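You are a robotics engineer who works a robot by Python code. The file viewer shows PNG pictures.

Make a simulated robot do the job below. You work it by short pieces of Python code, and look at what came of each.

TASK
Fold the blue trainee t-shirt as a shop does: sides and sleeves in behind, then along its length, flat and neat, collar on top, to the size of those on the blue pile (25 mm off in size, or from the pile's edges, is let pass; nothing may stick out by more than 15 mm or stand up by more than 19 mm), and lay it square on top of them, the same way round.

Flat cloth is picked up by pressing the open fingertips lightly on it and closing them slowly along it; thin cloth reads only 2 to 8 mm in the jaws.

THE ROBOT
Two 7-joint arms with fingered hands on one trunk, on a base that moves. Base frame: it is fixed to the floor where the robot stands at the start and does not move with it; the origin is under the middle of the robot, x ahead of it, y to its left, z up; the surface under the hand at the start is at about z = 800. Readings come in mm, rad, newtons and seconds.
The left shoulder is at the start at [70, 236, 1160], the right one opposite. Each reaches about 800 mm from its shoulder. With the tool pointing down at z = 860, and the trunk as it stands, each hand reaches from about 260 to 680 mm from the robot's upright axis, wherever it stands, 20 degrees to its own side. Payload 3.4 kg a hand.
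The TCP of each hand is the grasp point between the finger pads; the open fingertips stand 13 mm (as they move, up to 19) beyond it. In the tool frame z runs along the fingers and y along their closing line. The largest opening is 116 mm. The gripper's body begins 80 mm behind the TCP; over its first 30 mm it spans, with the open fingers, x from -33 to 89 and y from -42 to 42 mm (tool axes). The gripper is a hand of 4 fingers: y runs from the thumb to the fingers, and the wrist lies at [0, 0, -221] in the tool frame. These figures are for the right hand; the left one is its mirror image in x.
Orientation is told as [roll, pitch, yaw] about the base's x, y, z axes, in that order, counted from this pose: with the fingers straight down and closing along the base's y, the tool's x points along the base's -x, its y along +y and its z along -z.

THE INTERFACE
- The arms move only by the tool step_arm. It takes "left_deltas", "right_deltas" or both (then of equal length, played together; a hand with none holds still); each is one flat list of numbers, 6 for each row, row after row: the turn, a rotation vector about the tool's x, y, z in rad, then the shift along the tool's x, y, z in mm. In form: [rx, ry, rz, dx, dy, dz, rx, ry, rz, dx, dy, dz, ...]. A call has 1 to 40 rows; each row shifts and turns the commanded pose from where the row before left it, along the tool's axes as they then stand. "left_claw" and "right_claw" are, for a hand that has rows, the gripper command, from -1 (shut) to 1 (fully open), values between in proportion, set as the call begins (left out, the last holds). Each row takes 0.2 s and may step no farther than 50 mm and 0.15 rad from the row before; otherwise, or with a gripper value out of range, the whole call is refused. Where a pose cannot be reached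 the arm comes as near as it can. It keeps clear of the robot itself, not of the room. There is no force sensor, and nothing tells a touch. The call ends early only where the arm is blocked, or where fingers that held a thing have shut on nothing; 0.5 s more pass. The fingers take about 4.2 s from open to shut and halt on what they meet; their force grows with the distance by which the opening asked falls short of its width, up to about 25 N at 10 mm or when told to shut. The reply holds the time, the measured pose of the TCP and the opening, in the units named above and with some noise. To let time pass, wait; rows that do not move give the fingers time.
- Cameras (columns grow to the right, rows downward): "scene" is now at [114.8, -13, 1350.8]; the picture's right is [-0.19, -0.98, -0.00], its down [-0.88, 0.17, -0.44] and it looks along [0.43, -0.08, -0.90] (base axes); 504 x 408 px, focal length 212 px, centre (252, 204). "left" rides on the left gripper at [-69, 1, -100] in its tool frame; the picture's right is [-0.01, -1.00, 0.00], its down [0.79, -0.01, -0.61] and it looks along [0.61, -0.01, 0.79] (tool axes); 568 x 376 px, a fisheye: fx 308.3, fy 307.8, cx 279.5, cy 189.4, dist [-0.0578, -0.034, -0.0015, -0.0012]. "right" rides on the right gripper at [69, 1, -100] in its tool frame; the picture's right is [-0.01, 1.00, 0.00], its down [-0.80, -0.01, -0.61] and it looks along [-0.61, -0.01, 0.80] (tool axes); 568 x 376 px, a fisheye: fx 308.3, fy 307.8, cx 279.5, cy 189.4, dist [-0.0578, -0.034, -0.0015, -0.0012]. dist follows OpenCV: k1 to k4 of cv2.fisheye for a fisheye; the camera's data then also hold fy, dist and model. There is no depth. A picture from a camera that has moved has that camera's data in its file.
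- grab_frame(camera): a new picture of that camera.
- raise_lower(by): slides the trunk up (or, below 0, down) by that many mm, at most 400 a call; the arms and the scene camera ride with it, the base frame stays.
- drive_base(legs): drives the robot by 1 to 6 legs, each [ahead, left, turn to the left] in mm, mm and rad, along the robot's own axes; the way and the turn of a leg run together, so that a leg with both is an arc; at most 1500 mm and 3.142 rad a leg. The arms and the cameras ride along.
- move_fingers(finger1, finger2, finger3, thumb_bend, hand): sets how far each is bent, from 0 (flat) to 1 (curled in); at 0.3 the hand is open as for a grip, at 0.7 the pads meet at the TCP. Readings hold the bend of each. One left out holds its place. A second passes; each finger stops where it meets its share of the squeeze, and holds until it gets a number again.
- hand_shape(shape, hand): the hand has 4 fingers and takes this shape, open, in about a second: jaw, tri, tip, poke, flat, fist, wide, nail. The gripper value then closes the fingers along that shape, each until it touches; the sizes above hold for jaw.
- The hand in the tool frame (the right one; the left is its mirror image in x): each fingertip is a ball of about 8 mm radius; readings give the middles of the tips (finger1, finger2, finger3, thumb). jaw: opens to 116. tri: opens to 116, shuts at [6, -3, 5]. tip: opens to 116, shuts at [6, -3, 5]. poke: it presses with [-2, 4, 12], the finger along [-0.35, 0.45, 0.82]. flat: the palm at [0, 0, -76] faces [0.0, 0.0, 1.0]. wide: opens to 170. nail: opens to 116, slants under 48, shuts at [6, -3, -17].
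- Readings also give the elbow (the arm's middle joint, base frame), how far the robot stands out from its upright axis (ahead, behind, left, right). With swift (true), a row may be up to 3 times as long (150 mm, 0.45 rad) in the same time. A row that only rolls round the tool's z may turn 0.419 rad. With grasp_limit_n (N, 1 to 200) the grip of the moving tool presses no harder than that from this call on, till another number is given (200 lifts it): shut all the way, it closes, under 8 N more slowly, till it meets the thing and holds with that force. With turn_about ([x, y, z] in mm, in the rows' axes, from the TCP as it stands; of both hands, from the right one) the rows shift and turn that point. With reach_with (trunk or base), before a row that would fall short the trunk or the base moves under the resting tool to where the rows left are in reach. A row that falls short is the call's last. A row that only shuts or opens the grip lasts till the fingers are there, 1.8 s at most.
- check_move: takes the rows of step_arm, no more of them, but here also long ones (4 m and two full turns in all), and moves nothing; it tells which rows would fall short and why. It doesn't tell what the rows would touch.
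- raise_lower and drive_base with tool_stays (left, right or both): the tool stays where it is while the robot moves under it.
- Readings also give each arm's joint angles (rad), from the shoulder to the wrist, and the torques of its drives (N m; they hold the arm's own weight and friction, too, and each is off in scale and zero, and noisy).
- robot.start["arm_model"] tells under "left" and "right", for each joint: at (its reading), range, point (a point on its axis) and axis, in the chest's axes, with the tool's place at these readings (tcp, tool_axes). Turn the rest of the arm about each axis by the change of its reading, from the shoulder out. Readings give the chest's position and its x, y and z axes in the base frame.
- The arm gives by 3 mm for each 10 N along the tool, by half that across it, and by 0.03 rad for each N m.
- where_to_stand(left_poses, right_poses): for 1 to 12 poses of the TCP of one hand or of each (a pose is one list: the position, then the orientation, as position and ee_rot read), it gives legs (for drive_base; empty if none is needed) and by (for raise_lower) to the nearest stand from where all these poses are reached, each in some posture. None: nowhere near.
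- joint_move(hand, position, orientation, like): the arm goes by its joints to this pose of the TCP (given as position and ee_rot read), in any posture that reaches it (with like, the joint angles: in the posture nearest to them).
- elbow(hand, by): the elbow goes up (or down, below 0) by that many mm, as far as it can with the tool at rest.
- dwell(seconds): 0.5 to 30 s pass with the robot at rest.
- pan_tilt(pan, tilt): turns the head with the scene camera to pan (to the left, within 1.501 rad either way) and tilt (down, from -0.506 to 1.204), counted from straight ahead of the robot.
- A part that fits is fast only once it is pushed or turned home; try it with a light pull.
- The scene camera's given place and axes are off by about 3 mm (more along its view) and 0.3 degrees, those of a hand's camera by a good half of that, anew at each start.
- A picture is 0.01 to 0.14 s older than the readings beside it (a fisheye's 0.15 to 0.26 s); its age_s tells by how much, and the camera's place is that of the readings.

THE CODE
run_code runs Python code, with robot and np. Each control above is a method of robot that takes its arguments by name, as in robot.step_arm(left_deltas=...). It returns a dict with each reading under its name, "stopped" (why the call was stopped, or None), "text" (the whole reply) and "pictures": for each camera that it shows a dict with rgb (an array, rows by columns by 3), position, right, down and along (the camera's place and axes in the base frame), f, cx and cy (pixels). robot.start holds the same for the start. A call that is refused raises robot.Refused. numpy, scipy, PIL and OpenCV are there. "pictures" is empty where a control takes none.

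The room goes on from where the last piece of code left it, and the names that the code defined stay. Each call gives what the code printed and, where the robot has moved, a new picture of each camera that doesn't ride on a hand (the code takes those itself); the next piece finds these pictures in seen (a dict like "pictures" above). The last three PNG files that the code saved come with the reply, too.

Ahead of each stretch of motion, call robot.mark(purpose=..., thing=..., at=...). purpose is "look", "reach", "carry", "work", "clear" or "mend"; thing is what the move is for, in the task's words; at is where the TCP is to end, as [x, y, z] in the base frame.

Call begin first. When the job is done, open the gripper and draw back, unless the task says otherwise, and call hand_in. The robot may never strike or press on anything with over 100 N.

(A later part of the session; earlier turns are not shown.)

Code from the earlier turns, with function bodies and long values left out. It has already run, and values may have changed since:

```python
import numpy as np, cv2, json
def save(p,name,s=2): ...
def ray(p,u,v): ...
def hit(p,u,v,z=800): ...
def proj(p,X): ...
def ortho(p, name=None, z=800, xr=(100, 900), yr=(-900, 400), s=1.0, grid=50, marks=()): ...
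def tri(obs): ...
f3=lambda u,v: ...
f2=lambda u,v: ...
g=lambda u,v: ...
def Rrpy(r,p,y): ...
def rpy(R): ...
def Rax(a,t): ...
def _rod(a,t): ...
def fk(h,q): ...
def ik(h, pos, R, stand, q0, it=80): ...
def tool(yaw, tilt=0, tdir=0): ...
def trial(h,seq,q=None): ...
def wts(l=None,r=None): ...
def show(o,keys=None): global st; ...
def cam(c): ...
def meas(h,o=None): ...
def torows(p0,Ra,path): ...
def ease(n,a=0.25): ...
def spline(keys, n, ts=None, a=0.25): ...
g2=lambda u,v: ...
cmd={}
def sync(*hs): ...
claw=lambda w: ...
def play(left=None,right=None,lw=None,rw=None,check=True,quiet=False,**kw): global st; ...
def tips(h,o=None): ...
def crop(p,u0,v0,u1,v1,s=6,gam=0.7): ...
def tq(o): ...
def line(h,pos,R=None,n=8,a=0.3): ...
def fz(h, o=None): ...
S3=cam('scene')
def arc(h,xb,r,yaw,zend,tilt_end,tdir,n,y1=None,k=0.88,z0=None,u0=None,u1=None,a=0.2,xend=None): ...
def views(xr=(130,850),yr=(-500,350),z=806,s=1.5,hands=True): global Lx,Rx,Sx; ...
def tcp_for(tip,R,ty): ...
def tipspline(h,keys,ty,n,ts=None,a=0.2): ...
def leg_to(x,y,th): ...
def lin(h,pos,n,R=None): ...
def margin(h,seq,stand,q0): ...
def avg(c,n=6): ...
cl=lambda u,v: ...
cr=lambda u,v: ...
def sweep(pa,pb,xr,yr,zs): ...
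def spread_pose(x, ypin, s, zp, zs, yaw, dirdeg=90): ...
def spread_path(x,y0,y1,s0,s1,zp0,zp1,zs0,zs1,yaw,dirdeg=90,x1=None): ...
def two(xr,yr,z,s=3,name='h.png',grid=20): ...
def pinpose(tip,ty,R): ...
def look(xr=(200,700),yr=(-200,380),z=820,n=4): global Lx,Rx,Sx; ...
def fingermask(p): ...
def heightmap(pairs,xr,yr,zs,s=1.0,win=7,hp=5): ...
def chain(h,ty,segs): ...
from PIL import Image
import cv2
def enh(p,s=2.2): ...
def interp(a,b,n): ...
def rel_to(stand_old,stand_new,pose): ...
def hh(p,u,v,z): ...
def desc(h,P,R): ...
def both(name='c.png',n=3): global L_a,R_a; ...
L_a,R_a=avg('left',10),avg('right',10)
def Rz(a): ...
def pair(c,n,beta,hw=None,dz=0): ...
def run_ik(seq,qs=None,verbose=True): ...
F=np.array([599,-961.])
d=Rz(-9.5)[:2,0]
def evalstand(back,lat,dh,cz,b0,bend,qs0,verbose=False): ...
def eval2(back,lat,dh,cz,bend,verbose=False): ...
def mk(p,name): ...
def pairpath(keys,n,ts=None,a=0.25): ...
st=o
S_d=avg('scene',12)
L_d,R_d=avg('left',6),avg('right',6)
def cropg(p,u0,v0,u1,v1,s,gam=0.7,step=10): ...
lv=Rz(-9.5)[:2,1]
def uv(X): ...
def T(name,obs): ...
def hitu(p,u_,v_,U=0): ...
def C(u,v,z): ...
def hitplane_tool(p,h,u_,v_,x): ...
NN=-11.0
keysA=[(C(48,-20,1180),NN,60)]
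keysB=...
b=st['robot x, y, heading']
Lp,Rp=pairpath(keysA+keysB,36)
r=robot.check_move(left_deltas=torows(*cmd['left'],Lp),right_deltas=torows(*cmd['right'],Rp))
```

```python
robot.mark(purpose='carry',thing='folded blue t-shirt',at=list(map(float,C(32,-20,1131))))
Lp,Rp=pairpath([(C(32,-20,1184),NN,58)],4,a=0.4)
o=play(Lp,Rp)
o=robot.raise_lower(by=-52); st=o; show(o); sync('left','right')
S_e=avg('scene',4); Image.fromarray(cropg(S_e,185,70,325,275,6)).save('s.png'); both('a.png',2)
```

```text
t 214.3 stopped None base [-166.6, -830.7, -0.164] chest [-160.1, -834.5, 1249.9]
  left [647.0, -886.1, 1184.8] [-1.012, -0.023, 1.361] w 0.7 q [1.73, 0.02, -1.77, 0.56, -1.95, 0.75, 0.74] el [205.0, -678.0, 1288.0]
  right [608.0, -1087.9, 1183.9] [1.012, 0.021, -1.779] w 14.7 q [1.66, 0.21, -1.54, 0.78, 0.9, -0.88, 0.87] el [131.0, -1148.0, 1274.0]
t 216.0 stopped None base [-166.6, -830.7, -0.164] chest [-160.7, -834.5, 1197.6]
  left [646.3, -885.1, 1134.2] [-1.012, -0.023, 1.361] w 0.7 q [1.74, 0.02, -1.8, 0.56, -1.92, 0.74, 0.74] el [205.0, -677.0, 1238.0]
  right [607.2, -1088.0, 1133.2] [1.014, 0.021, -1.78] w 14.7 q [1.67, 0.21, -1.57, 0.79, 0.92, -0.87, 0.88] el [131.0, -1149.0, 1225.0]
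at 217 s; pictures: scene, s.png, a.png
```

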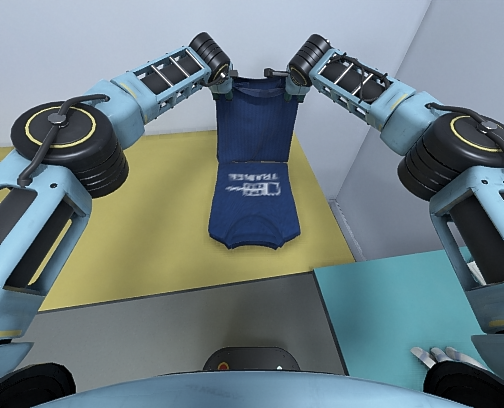

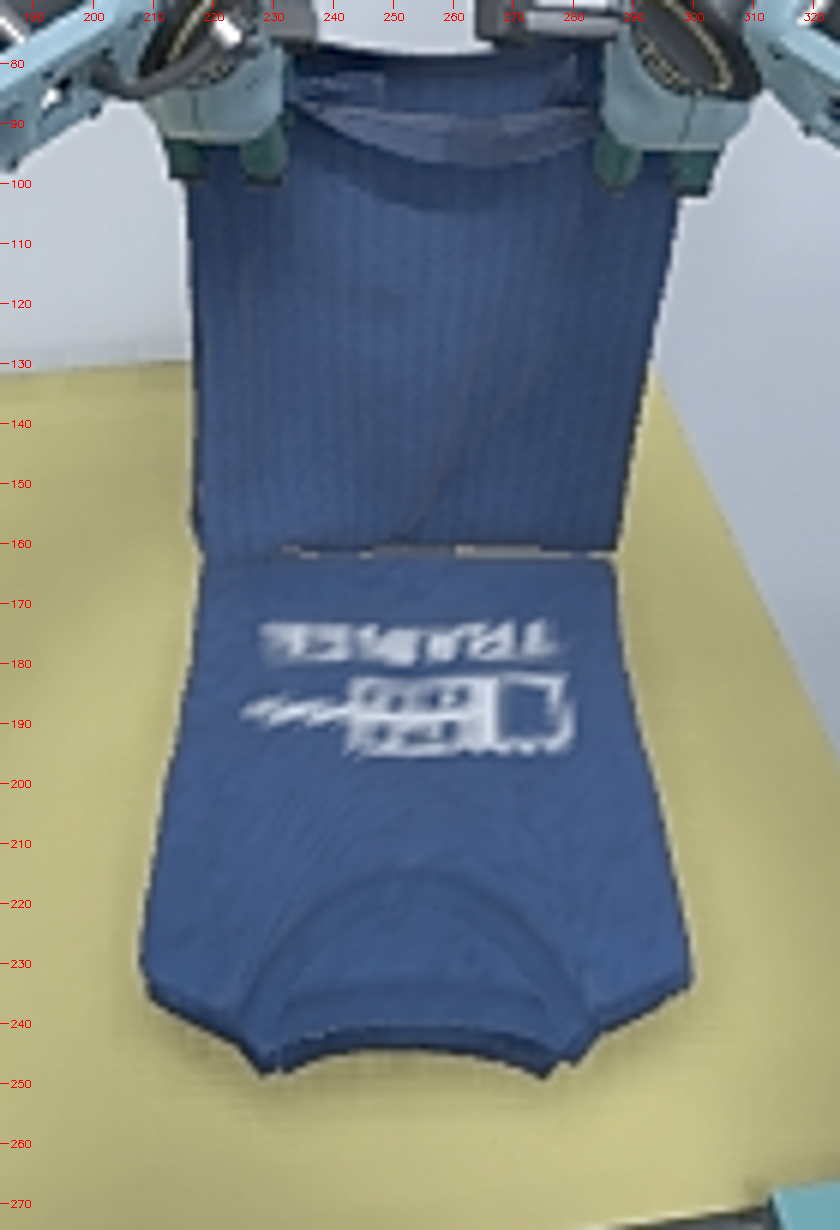

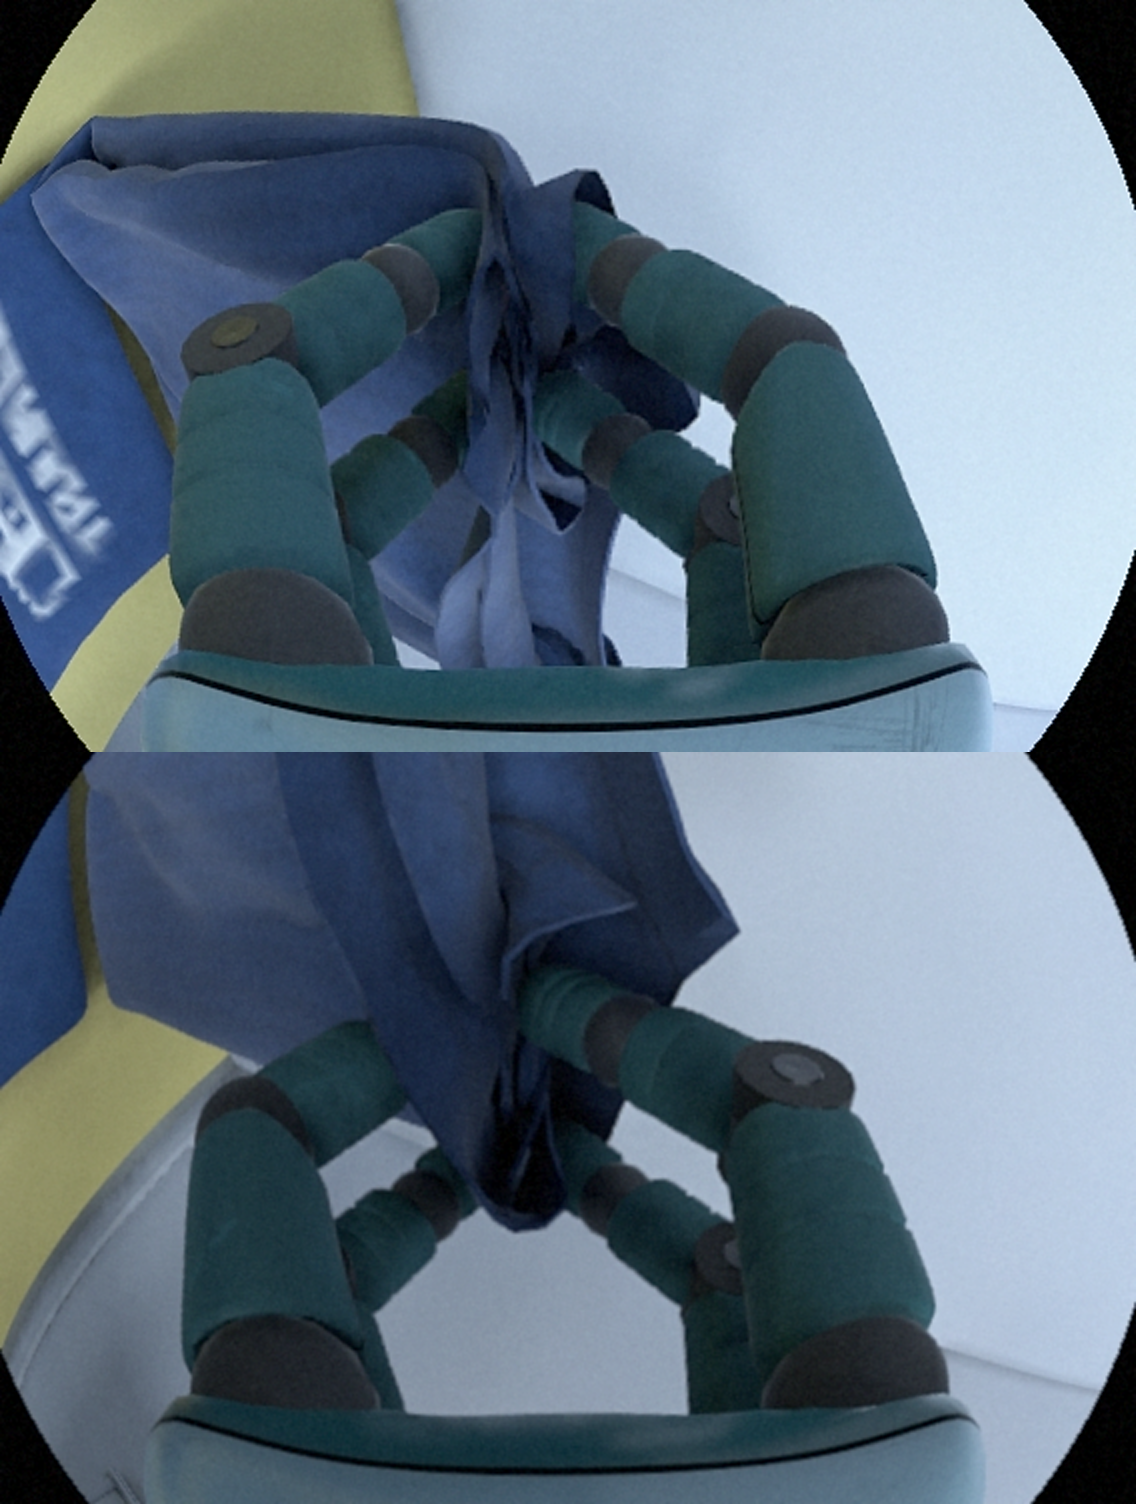

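```python
keys=[(C(44,-20,1150),NN-0.5,66),(C(61,-20,1146),NN-1,75),(C(62,-20,1122),NN-1,76)]
Lp,Rp=pairpath(keys,9,a=0.3)
r=robot.check_move(left_deltas=torows(*cmd['left'],Lp),right_deltas=torows(*cmd['right'],Rp)); print(r['text'][:400])
qL=np.array(st['left_joint angles']); qR=np.array(st['right_joint angles'])
keysB=[(C(10,-20,1118),NN,66),(C(-45,-19,1100),NN,59),(C(-102,-18,1063),NN,54),(C(-150,-16,1015),NN,51),(C(-194,-15,966),NN,50),(C(-234,-13,917),NN,49),(C(-256,-12,890),NN,48)]
run_ik([(c,n,be,(b[0],b[1],b[2],1198)) for i,(c,n,be) in enumerate(keys+keysB)]);
if 'fall short' not in r['text']:
    robot.mark(purpose='carry',thing='folded blue t-shirt',at=list(map(float,C(62,-20,1122))))
    o=play(Lp,Rp); both('a.png',2)
```

```text
every row is in reach
left fingertips at the last pose, as now bent (base frame): [[683.0, -870.0, 1102.0], [674.0, -907.0, 1102.0], [678.0, -909.0, 1119.0], [687.0, -871.0, 1120.0]]
right fingertips at the last pose, as now bent (base frame): [[641.0, -1074.0, 1119.0], [634.0, -1111.0, 1118.0], [630.0, -1110.0, 1101.0], [638.0, -1074.0, 1103.0]]
[ 639. -988. 1150.] -11.5 66  | l e0.0 q[ 1.71  0.01 -1.81  0.52 -2.07  0.61  0.84] el[ 205. -682. 1230.] | r e0.0 q[ 1.6   0.17 -1.45  0.73  0.68 -0.79  0.95] el[  131. -1141.  1210.]
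[ 656. -991. 1146.] -12.0 75  | l e0.0 q[ 1.66 -0.05 -1.96  0.41 -2.25  0.43  1.11] el[ 202. -697. 1213.] | r e0.0 q[ 1.51  0.14 -1.4   0.69  0.36 -0.67  1.14] el[  133. -1133.  1189.]
[ 657. -991. 1122.] -12.0 76  | l e0.0 q[ 1.62 -0.06 -2.03  0.4  -2.34  0.39  1.26] el[ 202. -699. 1200.] | r e0.0 q[ 1.45  0.13 -1.36  0.68  0.24 -0.64  1.2 ] el[  132. -1131.  1172.]
[ 606. -982. 1118.] -11.0 66  | l e0.0 q[ 1.78  0.19 -1.97  0.97 -2.29  0.69  1.27] el[ 211. -630. 1246.] | r e0.0 q[ 1.43  0.32 -1.29  1.08  0.45 -0.93  1.03] el[  117. -1181.  1170.]
[ 551. -972. 1100.] -11.0 59  | l e0.0 q[ 1.83  0.34 -1.92  1.28 -2.26  0.86  1.29] el[ 208. -590. 1258.] | r e0.0 q[ 1.4   0.45 -1.27  1.37  0.53 -1.13  1.05] el[  101. -1213.  1163.]
[ 495. -962. 1063.] -11.0 54  | l e0.0 q[ 1.83  0.45 -1.93  1.55 -2.29  0.98  1.39] el[ 204. -560. 1255.] | r e0.0 q[ 1.36  0.56 -1.33  1.62  0.57 -1.25  1.16] el[   82. -1240.  1156.]
[ 448. -952. 1015.] -11.0 51  | l e0.0 q[ 1.8   0.52 -1.98  1.75 -2.37  1.04  1.53] el[ 202. -543. 1244.] | r e0.0 q[ 1.32  0.65 -1.41  1.81  0.54 -1.3   1.3 ] el[   66. -1256.  1144.]
[ 405. -944.  966.] -11.0 50  | l e0.0 q[ 1.76  0.53 -2.07  1.89 -2.51  1.09  1.71] el[ 203. -537. 1233.] | r e0.0 q[ 1.22  0.7  -1.47  1.95  0.42 -1.32  1.41] el[   50. -1266.  1123.]
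[ 366. -935.  917.] -11.0 49  | l e0.0 q[ 1.72  0.52 -2.17  1.98 -2.64  1.13  1.88] el[ 205. -541. 1219.] | r e0.0 q[ 1.06  0.72 -1.48  2.03  0.27 -1.35  1.48] el[   32. -1268.  1092.]
[ 345. -931.  890.] -11.0 48  | l e0.0 q[ 1.68  0.49 -2.23  2.01 -2.7   1.15  1.96] el[ 207. -546. 1210.] | r e0.0 q[ 0.95  0.73 -1.46  2.05  0.19 -1.36  1.49] el[   19. -1267.  1072.]
t 219.4 stopped None base [-166.6, -830.7, -0.164] chest [-160.4, -834.6, 1197.7]
  left [679.0, -890.0, 1120.5] [-1.328, -0.031, 1.358] w 0.7 q [1.64, -0.02, -1.98, 0.51, -2.46, 0.44, 1.34] el [206.0, -685.0, 1206.0]
  right [635.5, -1091.9, 1120.9] [1.326, 0.035, -1.784] w 14.7 q [1.56, 0.2, -1.64, 0.79, 0.37, -0.65, 1.38] el [132.0, -1147.0, 1193.0]
at 220 s; pictures: scene, a.png
```

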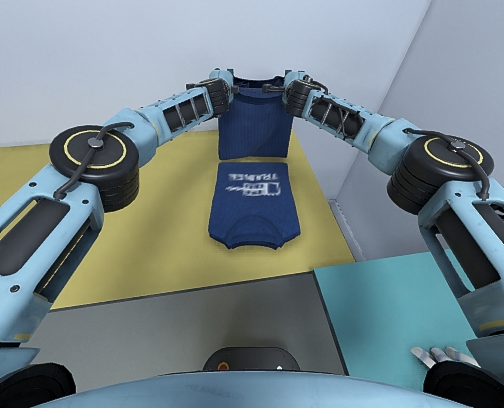

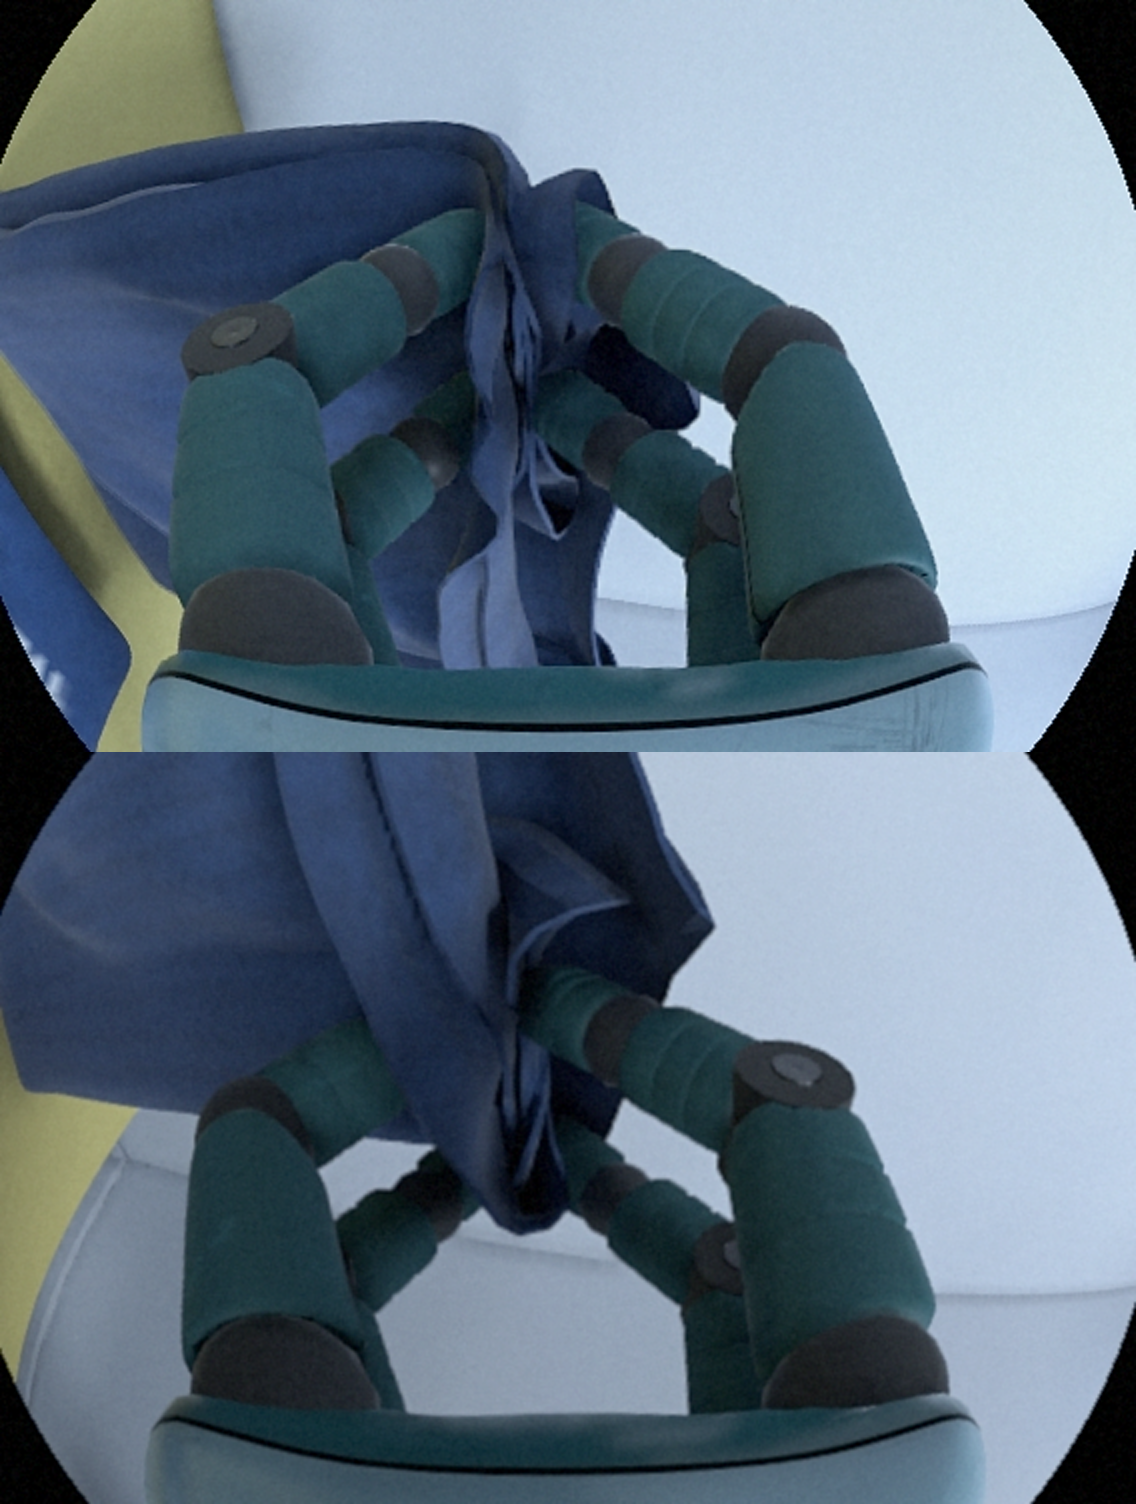

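```python
keysB=[(C(12,-20,1113),NN,66),(C(-43,-19,1092),NN,59),(C(-98,-18,1056),NN,54),(C(-146,-16,1010),NN,51),(C(-190,-15,962),NN,50),(C(-228,-13,917),NN,49),(C(-248,-12,895),NN,48)]
pts=np.array([C(62,-20,1122)]+[k[0] for k in keysB]); s=np.r_[0,np.cumsum(np.linalg.norm(np.diff(pts,axis=0),axis=1))]
Lp,Rp=pairpath(keysB,22,ts=list(s/s[-1]),a=0.2)
robot.mark(purpose='carry',thing='folded blue t-shirt',at=list(map(float,C(-274,-12,880))))
o=play(Lp,Rp)
S_e=avg('scene',6); Image.fromarray(cropg(S_e,175,130,335,275,7)).save('s.png'); both('a.png',3)
def portho(p,name,z,ur=(-420,60),vr=(-200,200),s=2.5,grid=20,gam=0.7,outline=True):
    U,V=np.meshgrid(np.arange(ur[1],ur[0],-1/s),np.arange(vr[1],vr[0],-1/s),indexing='ij')
    X=np.stack([F[0]+U*d[0]+V*lv[0],F[1]+U*d[1]+V*lv[1],np.full_like(U,z)],-1).reshape(-1,3)
    q=np.array(proj(p,X)); q=q if q.shape[-1]==2 else q.T
    im=cv2.remap(p['rgb'].astype(np.uint8),q[:,0].reshape(U.shape).astype(np.float32),q[:,1].reshape(U.shape).astype(np.float32),cv2.INTER_CUBIC)
    im=np.ascontiguousarray((255*(im/255.)**gam).astype(np.uint8))
    px=lambda u,v:(int((vr[1]-v)*s),int((ur[1]-u)*s))
    ov=im.copy()
    for u in range(int(np.ceil(ur[0]/grid))*grid,ur[1]+1,grid): cv2.line(ov,px(u,vr[0]),px(u,vr[1]),(255,255,255),1); cv2.putText(im,str(u),(0,px(u,0)[1]-2),0,0.38,(255,40,40),1)
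    for v in range(int(np.ceil(vr[0]/grid))*grid,vr[1]+1,grid): cv2.line(ov,px(ur[0],v),px(ur[1],v),(255,255,255),1); cv2.putText(im,str(v),(px(0,v)[0]+2,11),0,0.38,(255,40,40),1)
    im=cv2.addWeighted(im,0.87,ov,0.13,0)
    if outline:
        P=[(2,137),(-312,134),(-356,71),(-334,0),(-352,-80),(-306,-144),(-180,-141),(0,-134)]
        cv2.polylines(im,[np.array([px(*a) for a in P])],True,(255,120,0),1)
    if name: Image.fromarray(im).save(name)
    return im
portho(S_e,'o.png',868);
```

```text
t 225.8 stopped None base [-166.7, -830.7, -0.164] chest [-162.1, -834.2, 1198.5]
  left [372.7, -830.2, 893.2] [-0.838, -0.024, 1.363] w 0.9 q [1.65, 0.51, -2.17, 2.0, -2.7, 1.17, 1.91] el [206.0, -539.0, 1201.0]
  right [332.8, -1033.1, 894.8] [0.834, 0.023, -1.779] w 14.7 q [1.35, 0.71, -1.85, 2.06, 0.33, -1.29, 1.74] el [56.0, -1268.0, 1141.0]
at 232 s; pictures: scene, s.png, a.png, o.png
```

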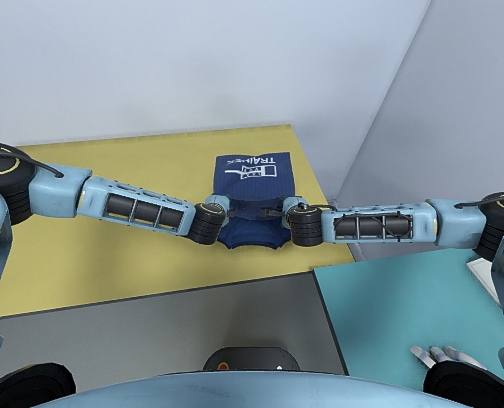

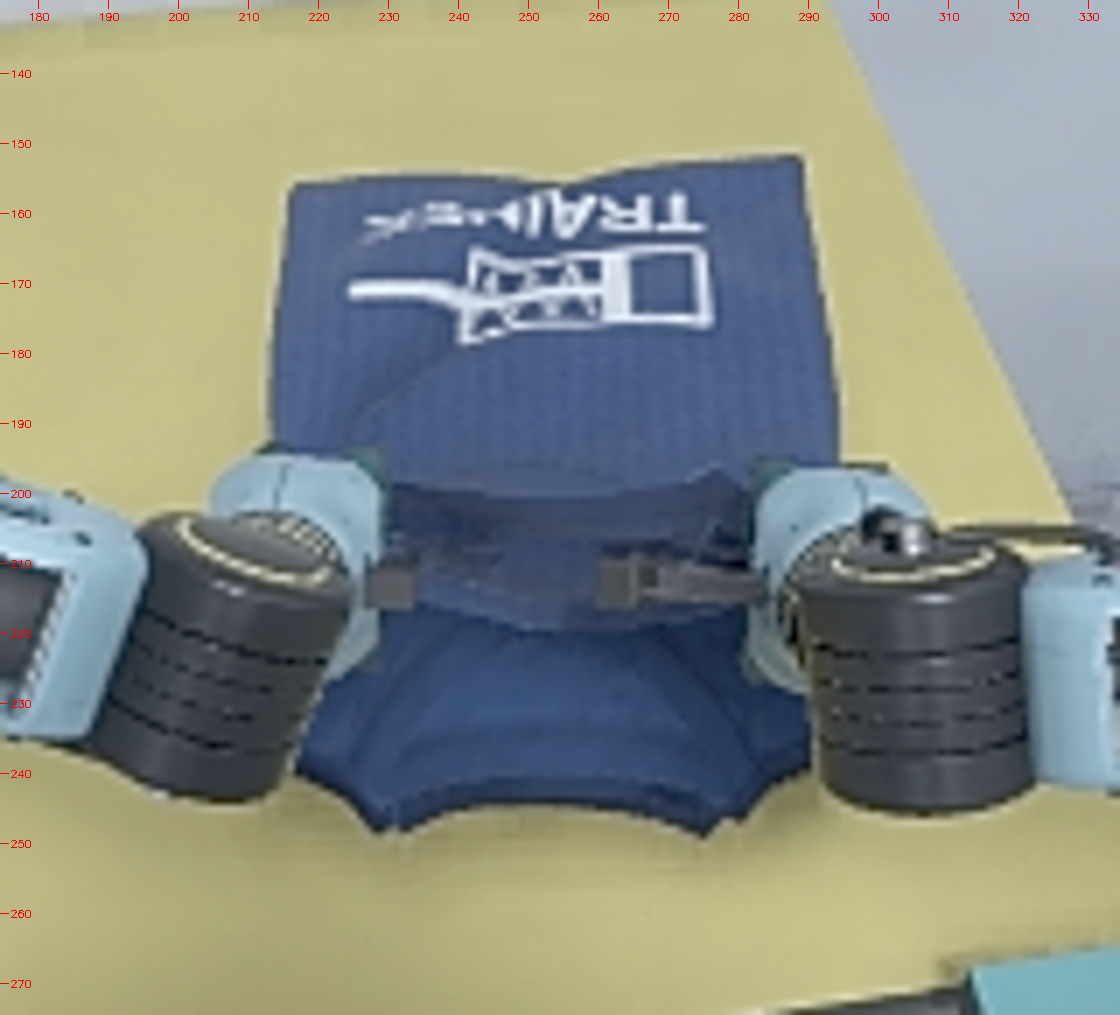

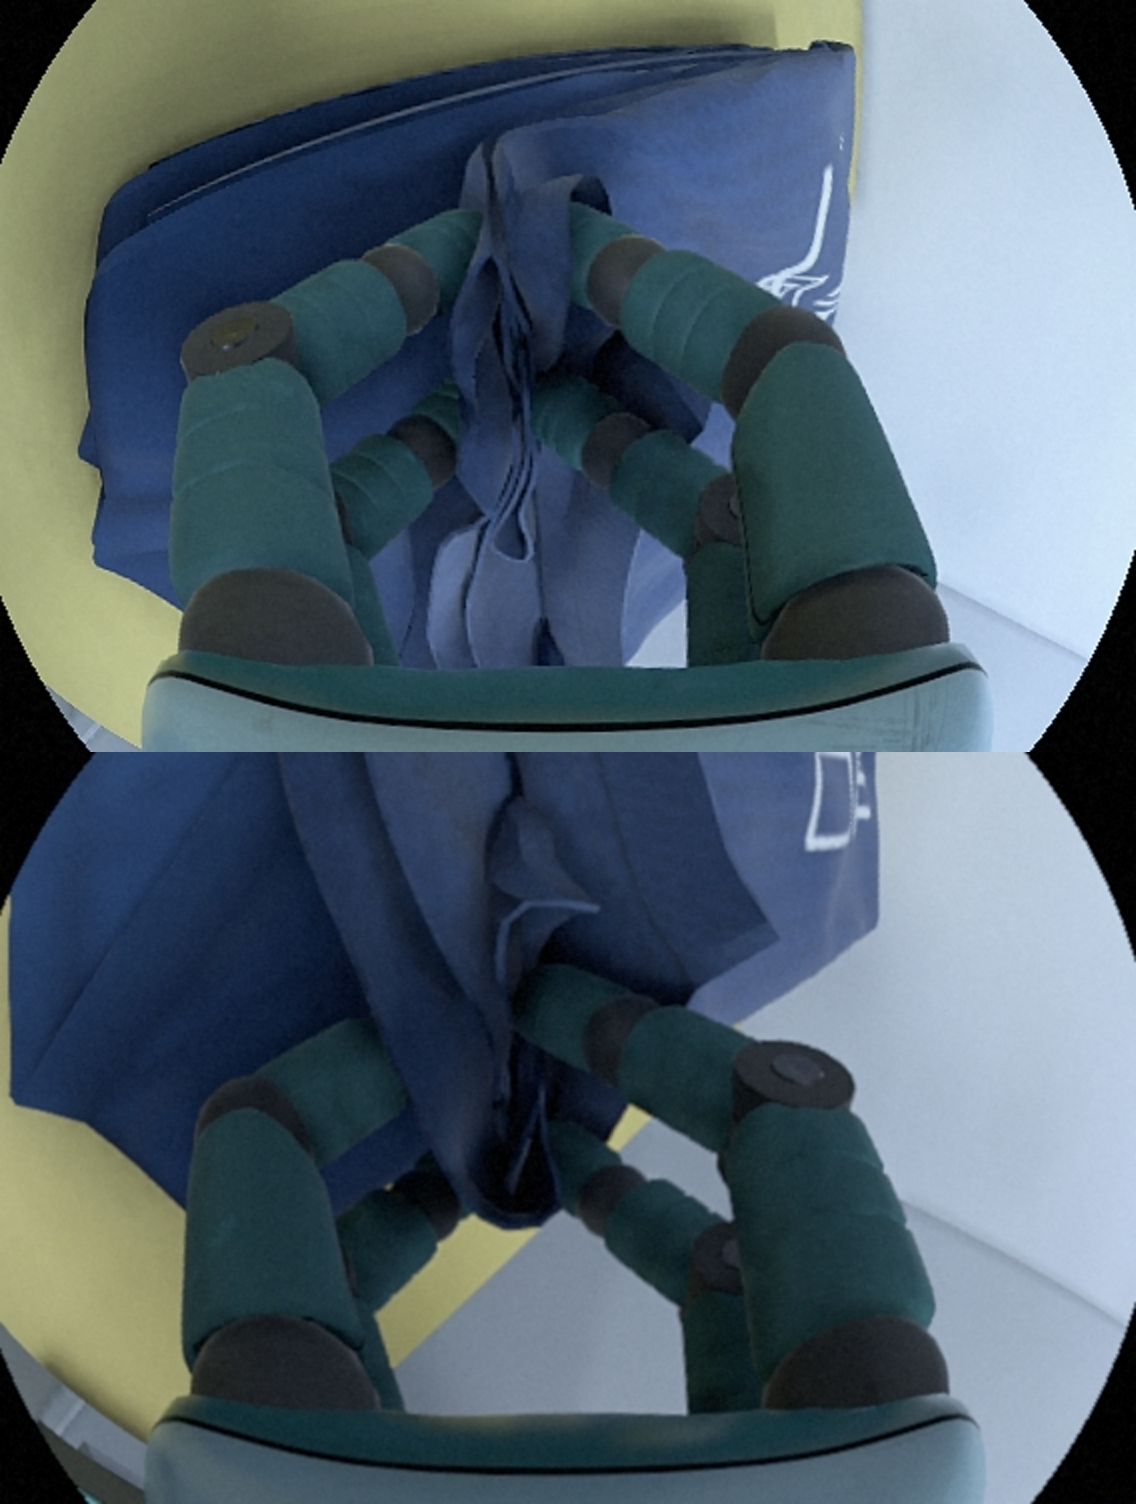

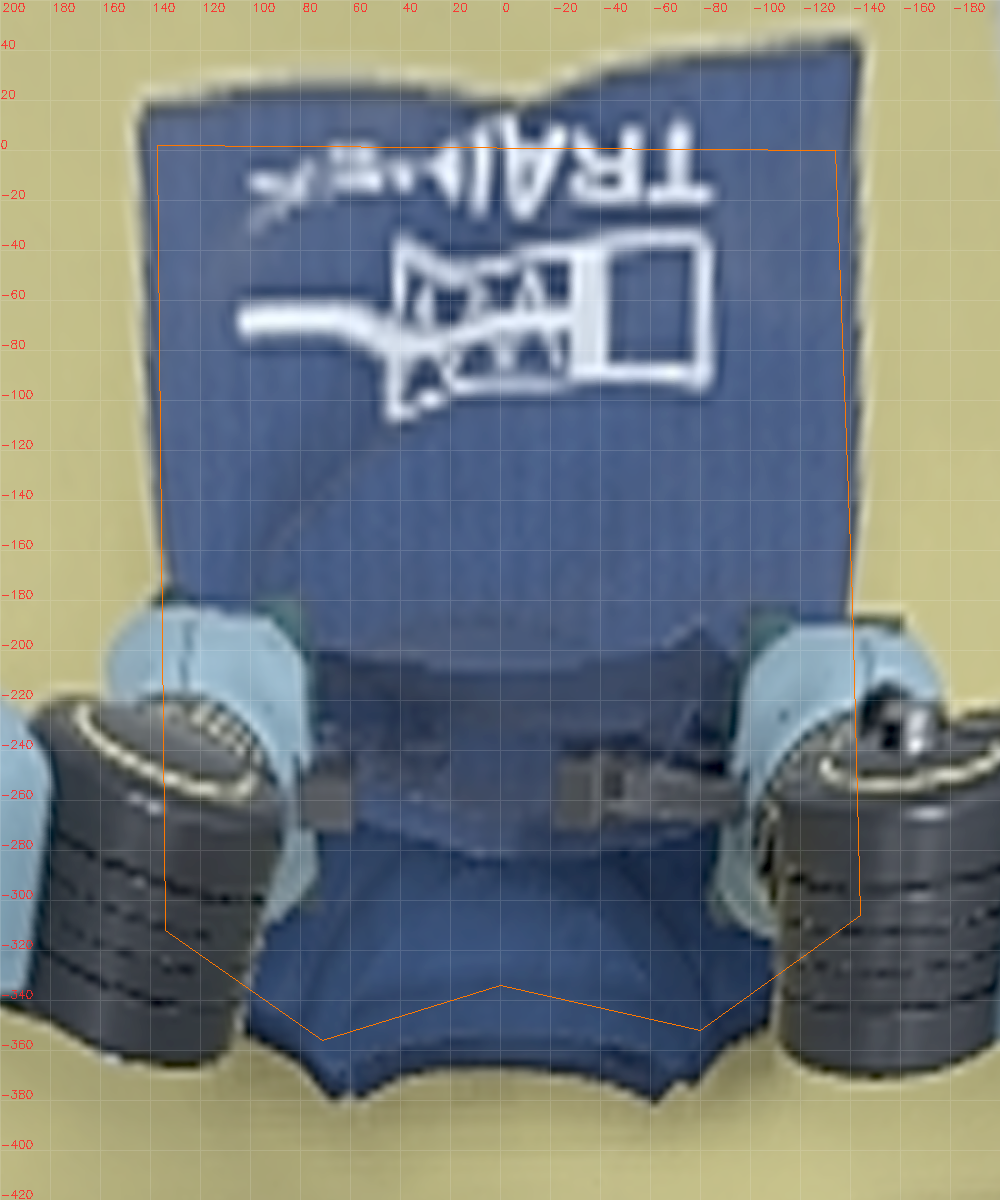

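```python
L_e,R_e=avg('left',6),avg('right',6)
Image.fromarray(cropg(L_e,300,10,450,220,6)).save('a.png'); Image.fromarray(cropg(R_e,320,0,460,160,6)).save('b.png')
T('handle near corner',[(S_e,276,176),(R_e,404,49)])
T('handle far corner',[(S_e,275,165),(R_e,425,46.5)])
T('print tip',[(S_e,224.3,171),(L_e,414,83.5)])
T('fold right',[(S_e,289,152),(R_e,439,87)])
T('fold left',[(S_e,216,156),(L_e,426,25)])
T('collar tip R',[(S_e,278,197),(R_e,389,94)])
for h in ['left','right']: print(h,uv(meas(h)[0]),[uv(t) for t in tips(h)])
```

```text
handle near corner [-119.2  -81.3  892.2] [1.8 1.8]
handle far corner [-63.4 -82.9 892.4] [3.4 3.4]
print tip [-103.8   98.1  900. ] [0.9 0.9]
fold right [   8.6 -138.9  894.1] [2. 2.]
fold left [  2.9 139.6 877.4] [2.9 2.9]
collar tip R [-248.1  -72.7  933.9] [0.5 0.5]
left [-244.8   91.7  893.2] [array([-254.2,  110.7,  876.9]), array([-255.5,   73.9,  878.1]), array([-244.9,   72.7,  891. ]), array([-240.9,  111.4,  891.2])]
right [-250.6 -115.   894.8] [array([-249.4,  -95.1,  891.9]), array([-250. , -133.4,  891.2]), array([-262.3, -132.8,  878.3]), array([-259.9,  -95.4,  880.4])]
at 232 s; pictures: a.png, b.png
```

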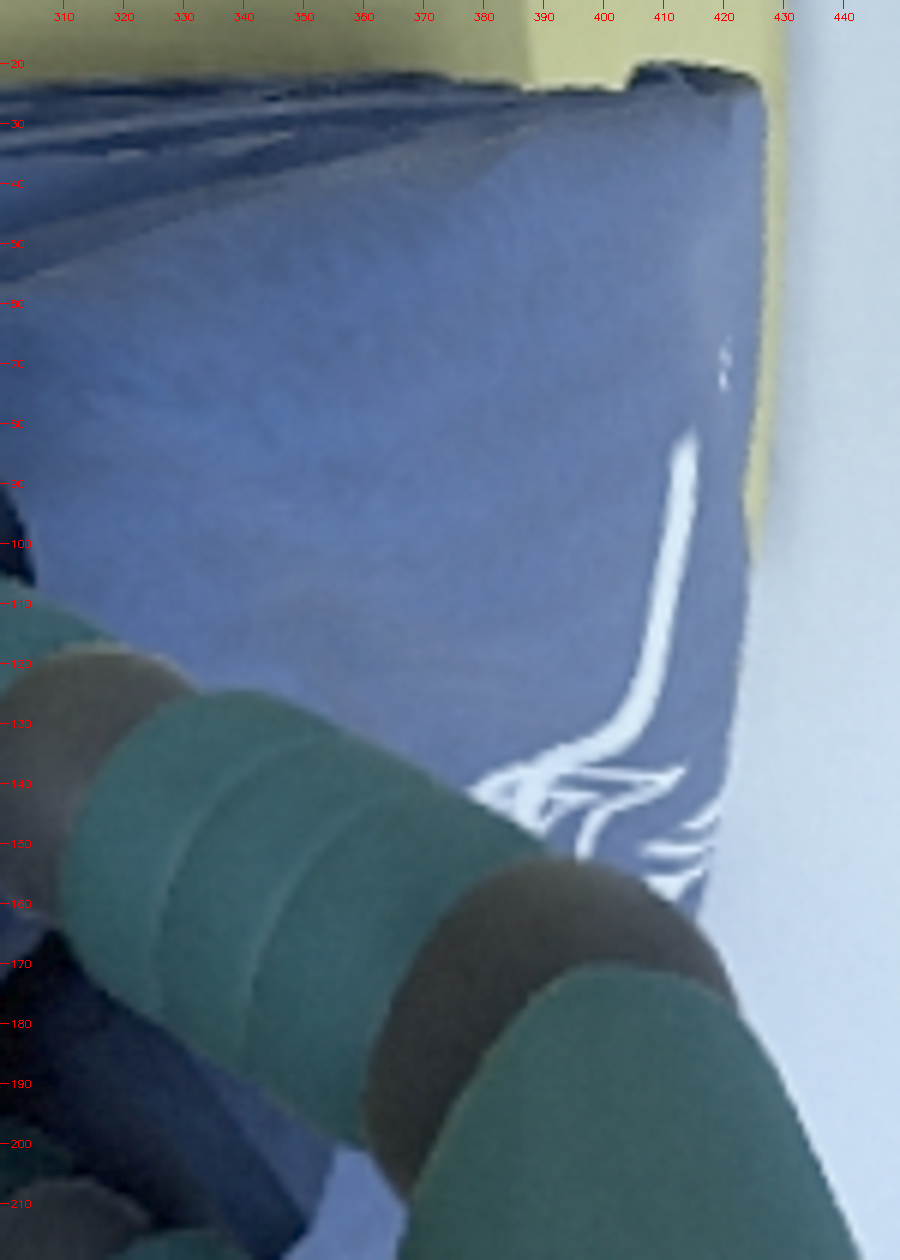

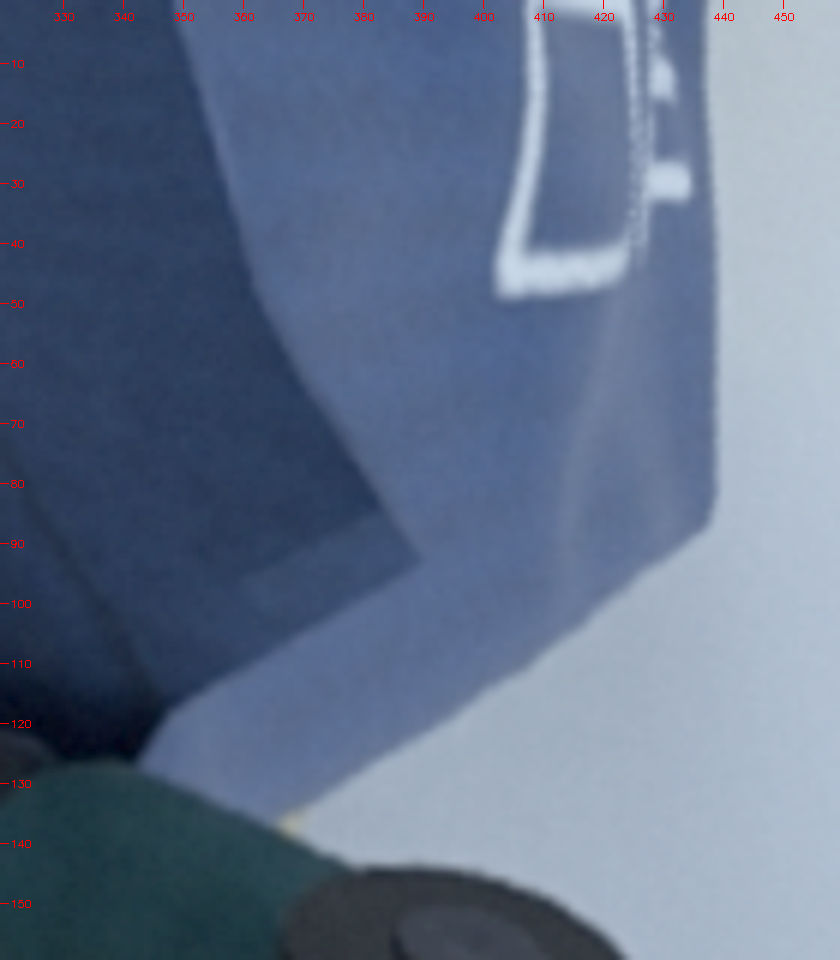

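```python
Lp,Rp=pairpath([(C(-264,-10,886),NN+0.5,48),(C(-275,-9,881),NN+0.5,47)],5,a=0.35)
o=play(Lp,Rp)
S_e=avg('scene',6); Image.fromarray(cropg(S_e,175,130,335,275,7)).save('s.png'); both('a.png',4); L_e,R_e=L_a,R_a
portho(S_e,'o.png',880);
```

```text
t 233.9 stopped None base [-166.6, -830.7, -0.164] chest [-162.9, -834.2, 1198.6]
  left [345.9, -822.9, 881.1] [-0.827, -0.026, 1.372] w 0.9 q [1.61, 0.52, -2.18, 2.06, -2.74, 1.23, 1.95] el [205.0, -535.0, 1192.0]
  right [307.3, -1026.3, 881.2] [0.82, 0.021, -1.771] w 14.7 q [1.3, 0.72, -1.87, 2.11, 0.28, -1.33, 1.77] el [52.0, -1269.0, 1131.0]
at 234 s; pictures: scene, s.png, a.png, o.png
```

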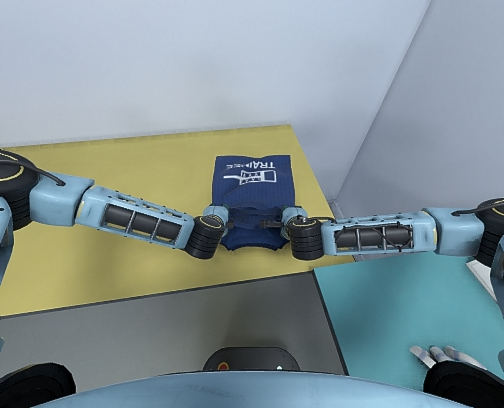

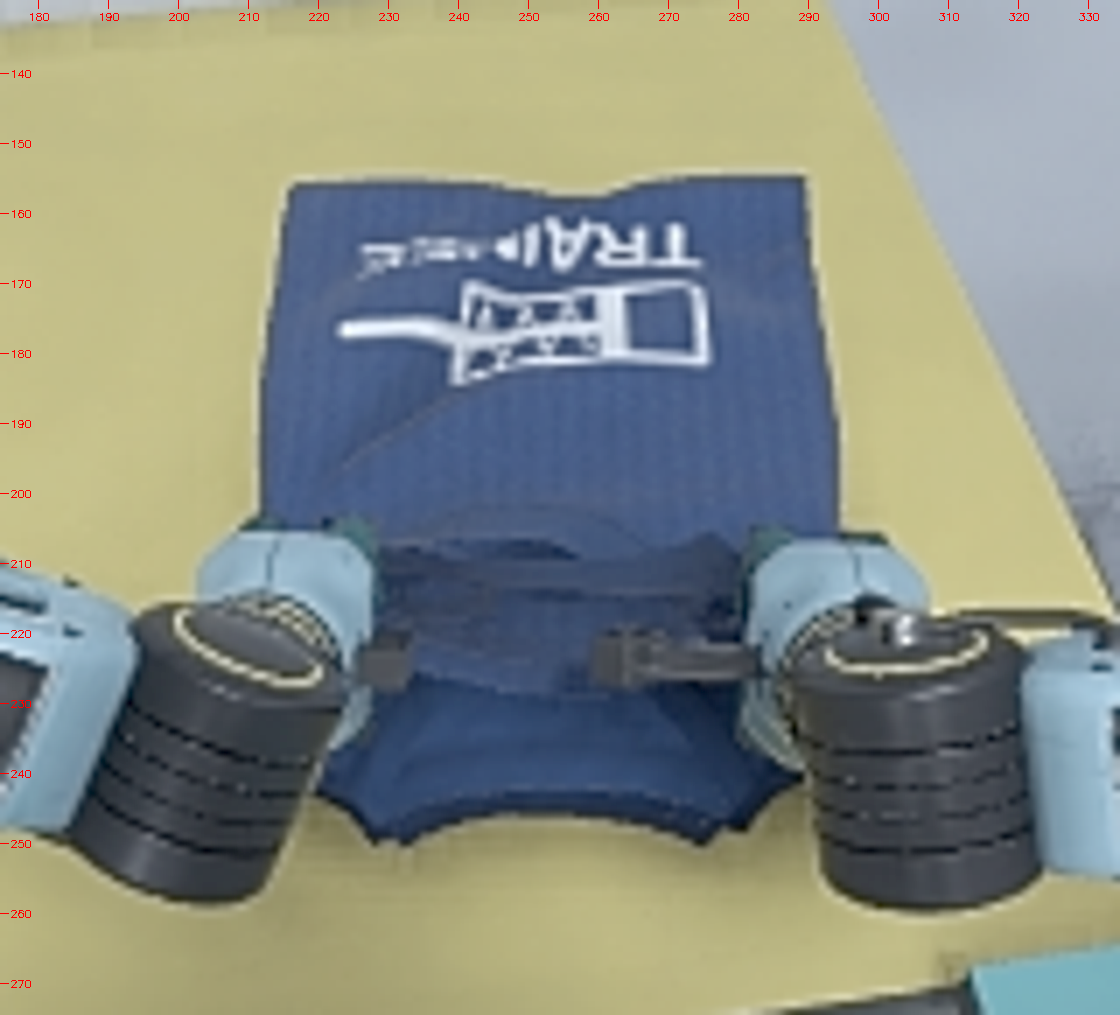

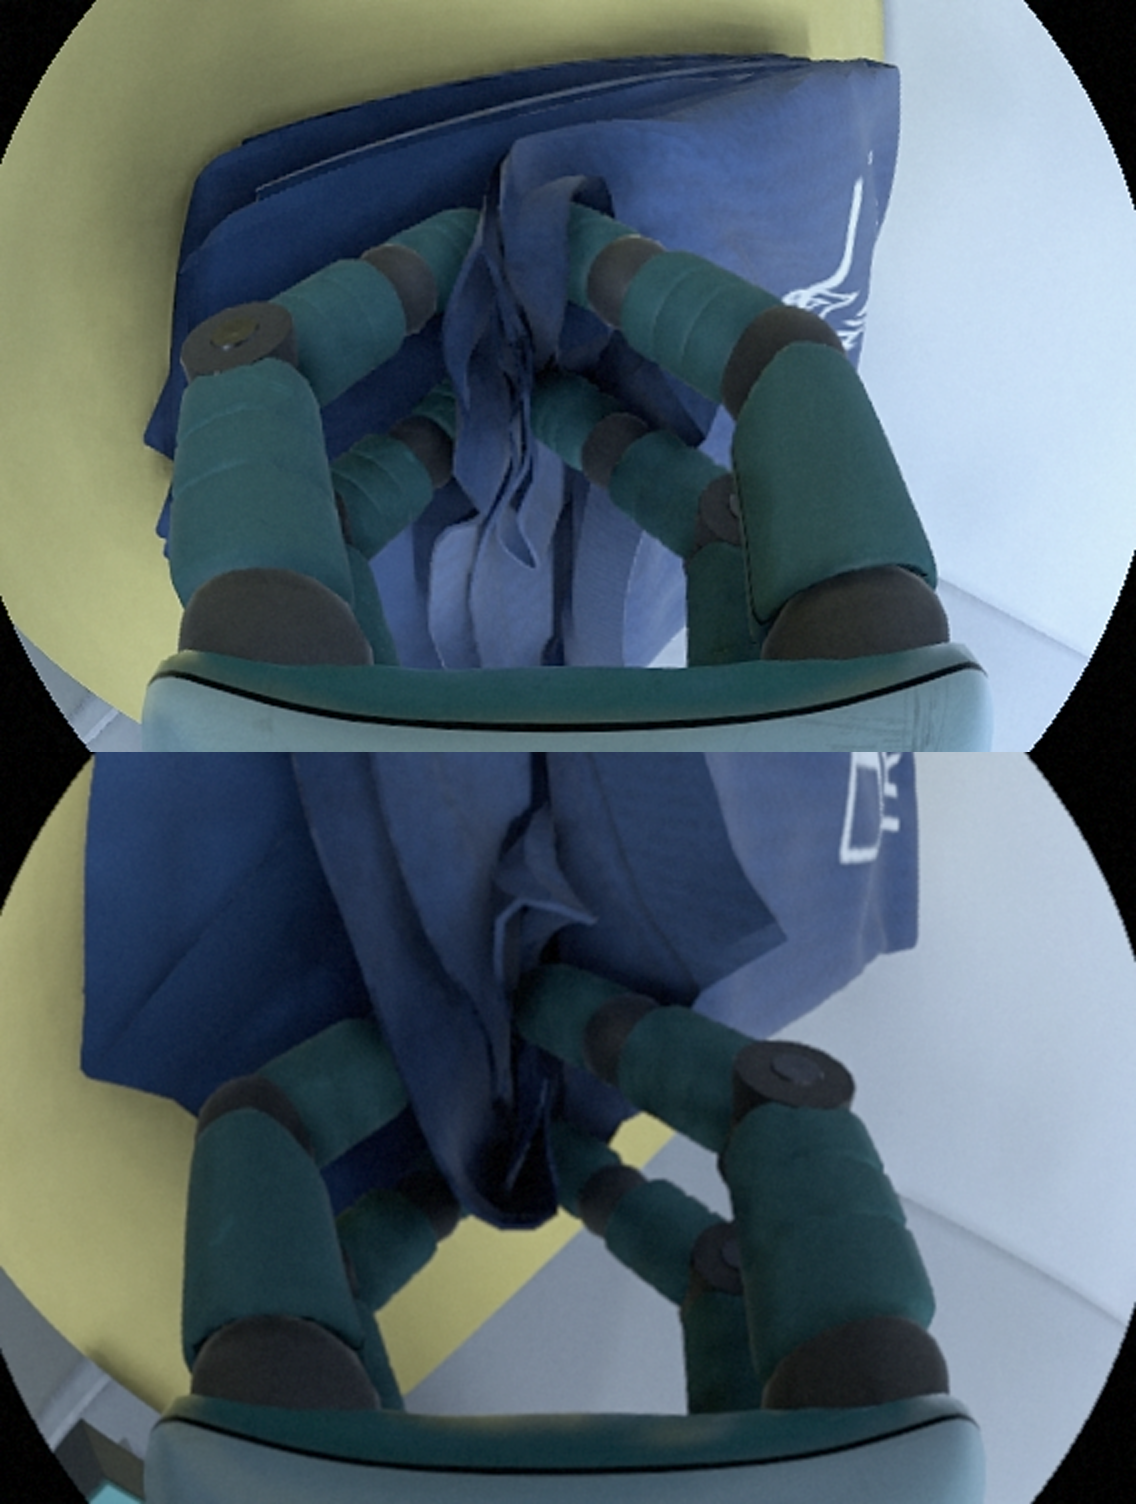

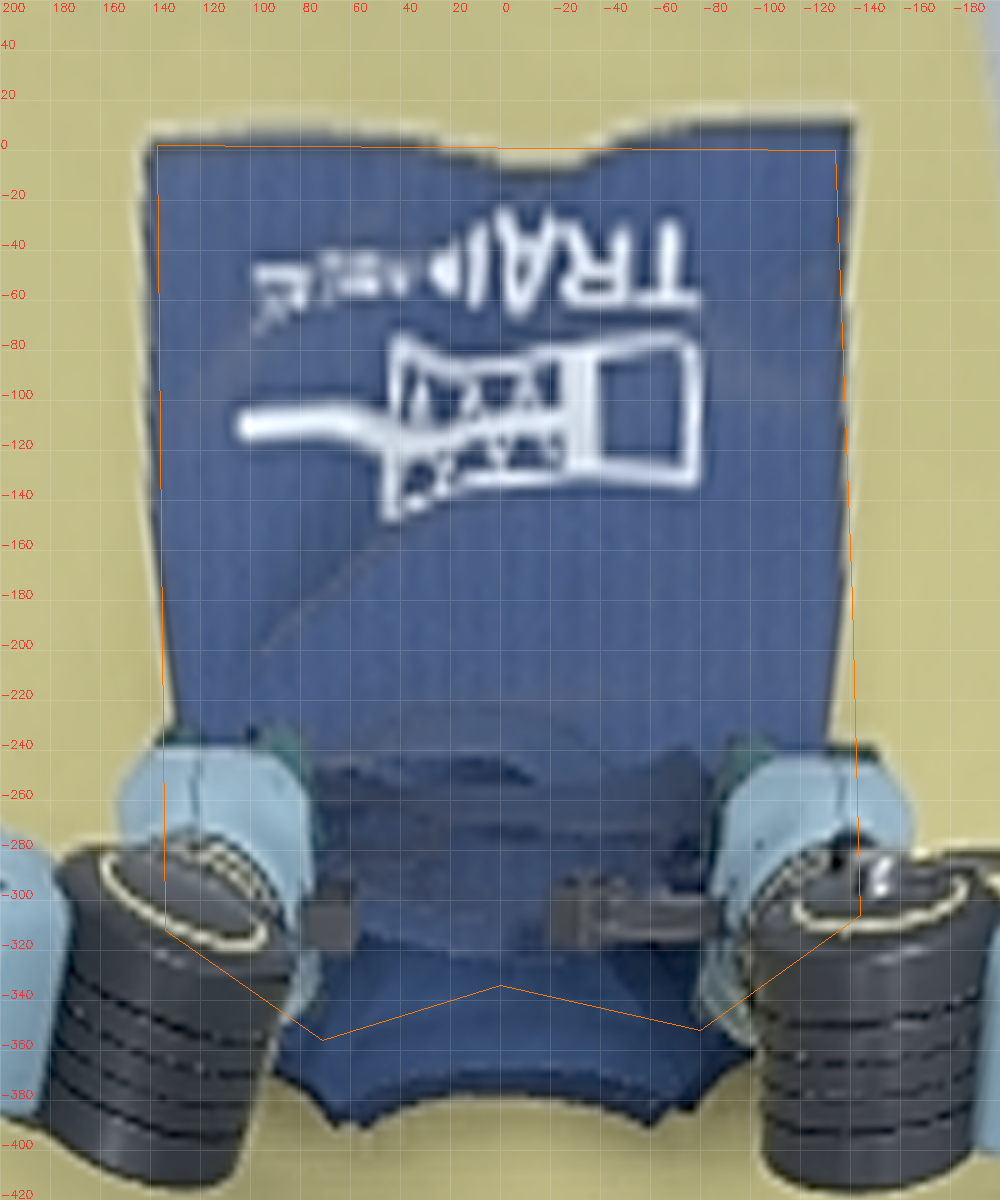

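```python
Image.fromarray(cropg(L_e,300,10,470,220,6)).save('a.png'); Image.fromarray(cropg(R_e,330,0,470,160,6)).save('b.png')
T('handle near corner',[(S_e,275.5,181.5),(R_e,420,56)])
T('handle far corner',[(S_e,274.3,170),(R_e,440,53)])
T('print tip',[(S_e,222.8,176.7),(L_e,431,89)])
T('fold right',[(S_e,289.5,155),(R_e,458,97)])
T('fold left',[(S_e,216,156),(L_e,449,33)])
for p,P in [(S_d,[(229.5,255.5,830),(278.5,254.5,825),(233,256,800),(274,256.5,800)]),(S_e,[(228.3,250,830),(281,248.3,825),(232,250.3,800),(274.3,250.3,800)])]:
    print([uv(hit(p,*a)) for a in P],p['position'])
print(uv(hit(S_d,309.5,277,834)),uv(hit(S_e,313,268.5,834)))
```

```text
handle near corner [-142.8  -79.4  889.1] [2.8 2.8]
handle far corner [-88.3 -80.1 891.1] [4.4 4.4]
print tip [-130.3  101.5  899.1] [0.3 0.3]
fold right [ -19.5 -137.   902.4] [2.1 2.1]
fold left [ -2.6 140.  883.2] [1.1 1.1]
[array([-358.4,   72.9,  830. ]), array([-351.9,  -82.5,  825. ]), array([-346.4,   64.7,  800. ]), array([-347.5,  -70.5,  800. ])] [ -35.4 -854.4 1455. ]
[array([-366.1,   71.6,  830. ]), array([-357.3,  -85. ,  825. ]), array([-352.4,   63.8,  800. ]), array([-351.7,  -67.4,  800. ])] [ -38.5 -854.2 1403.9]
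[-426.4 -167.3  834. ] [-422.4 -167.3  834. ]
at 234 s; pictures: a.png, b.png
```

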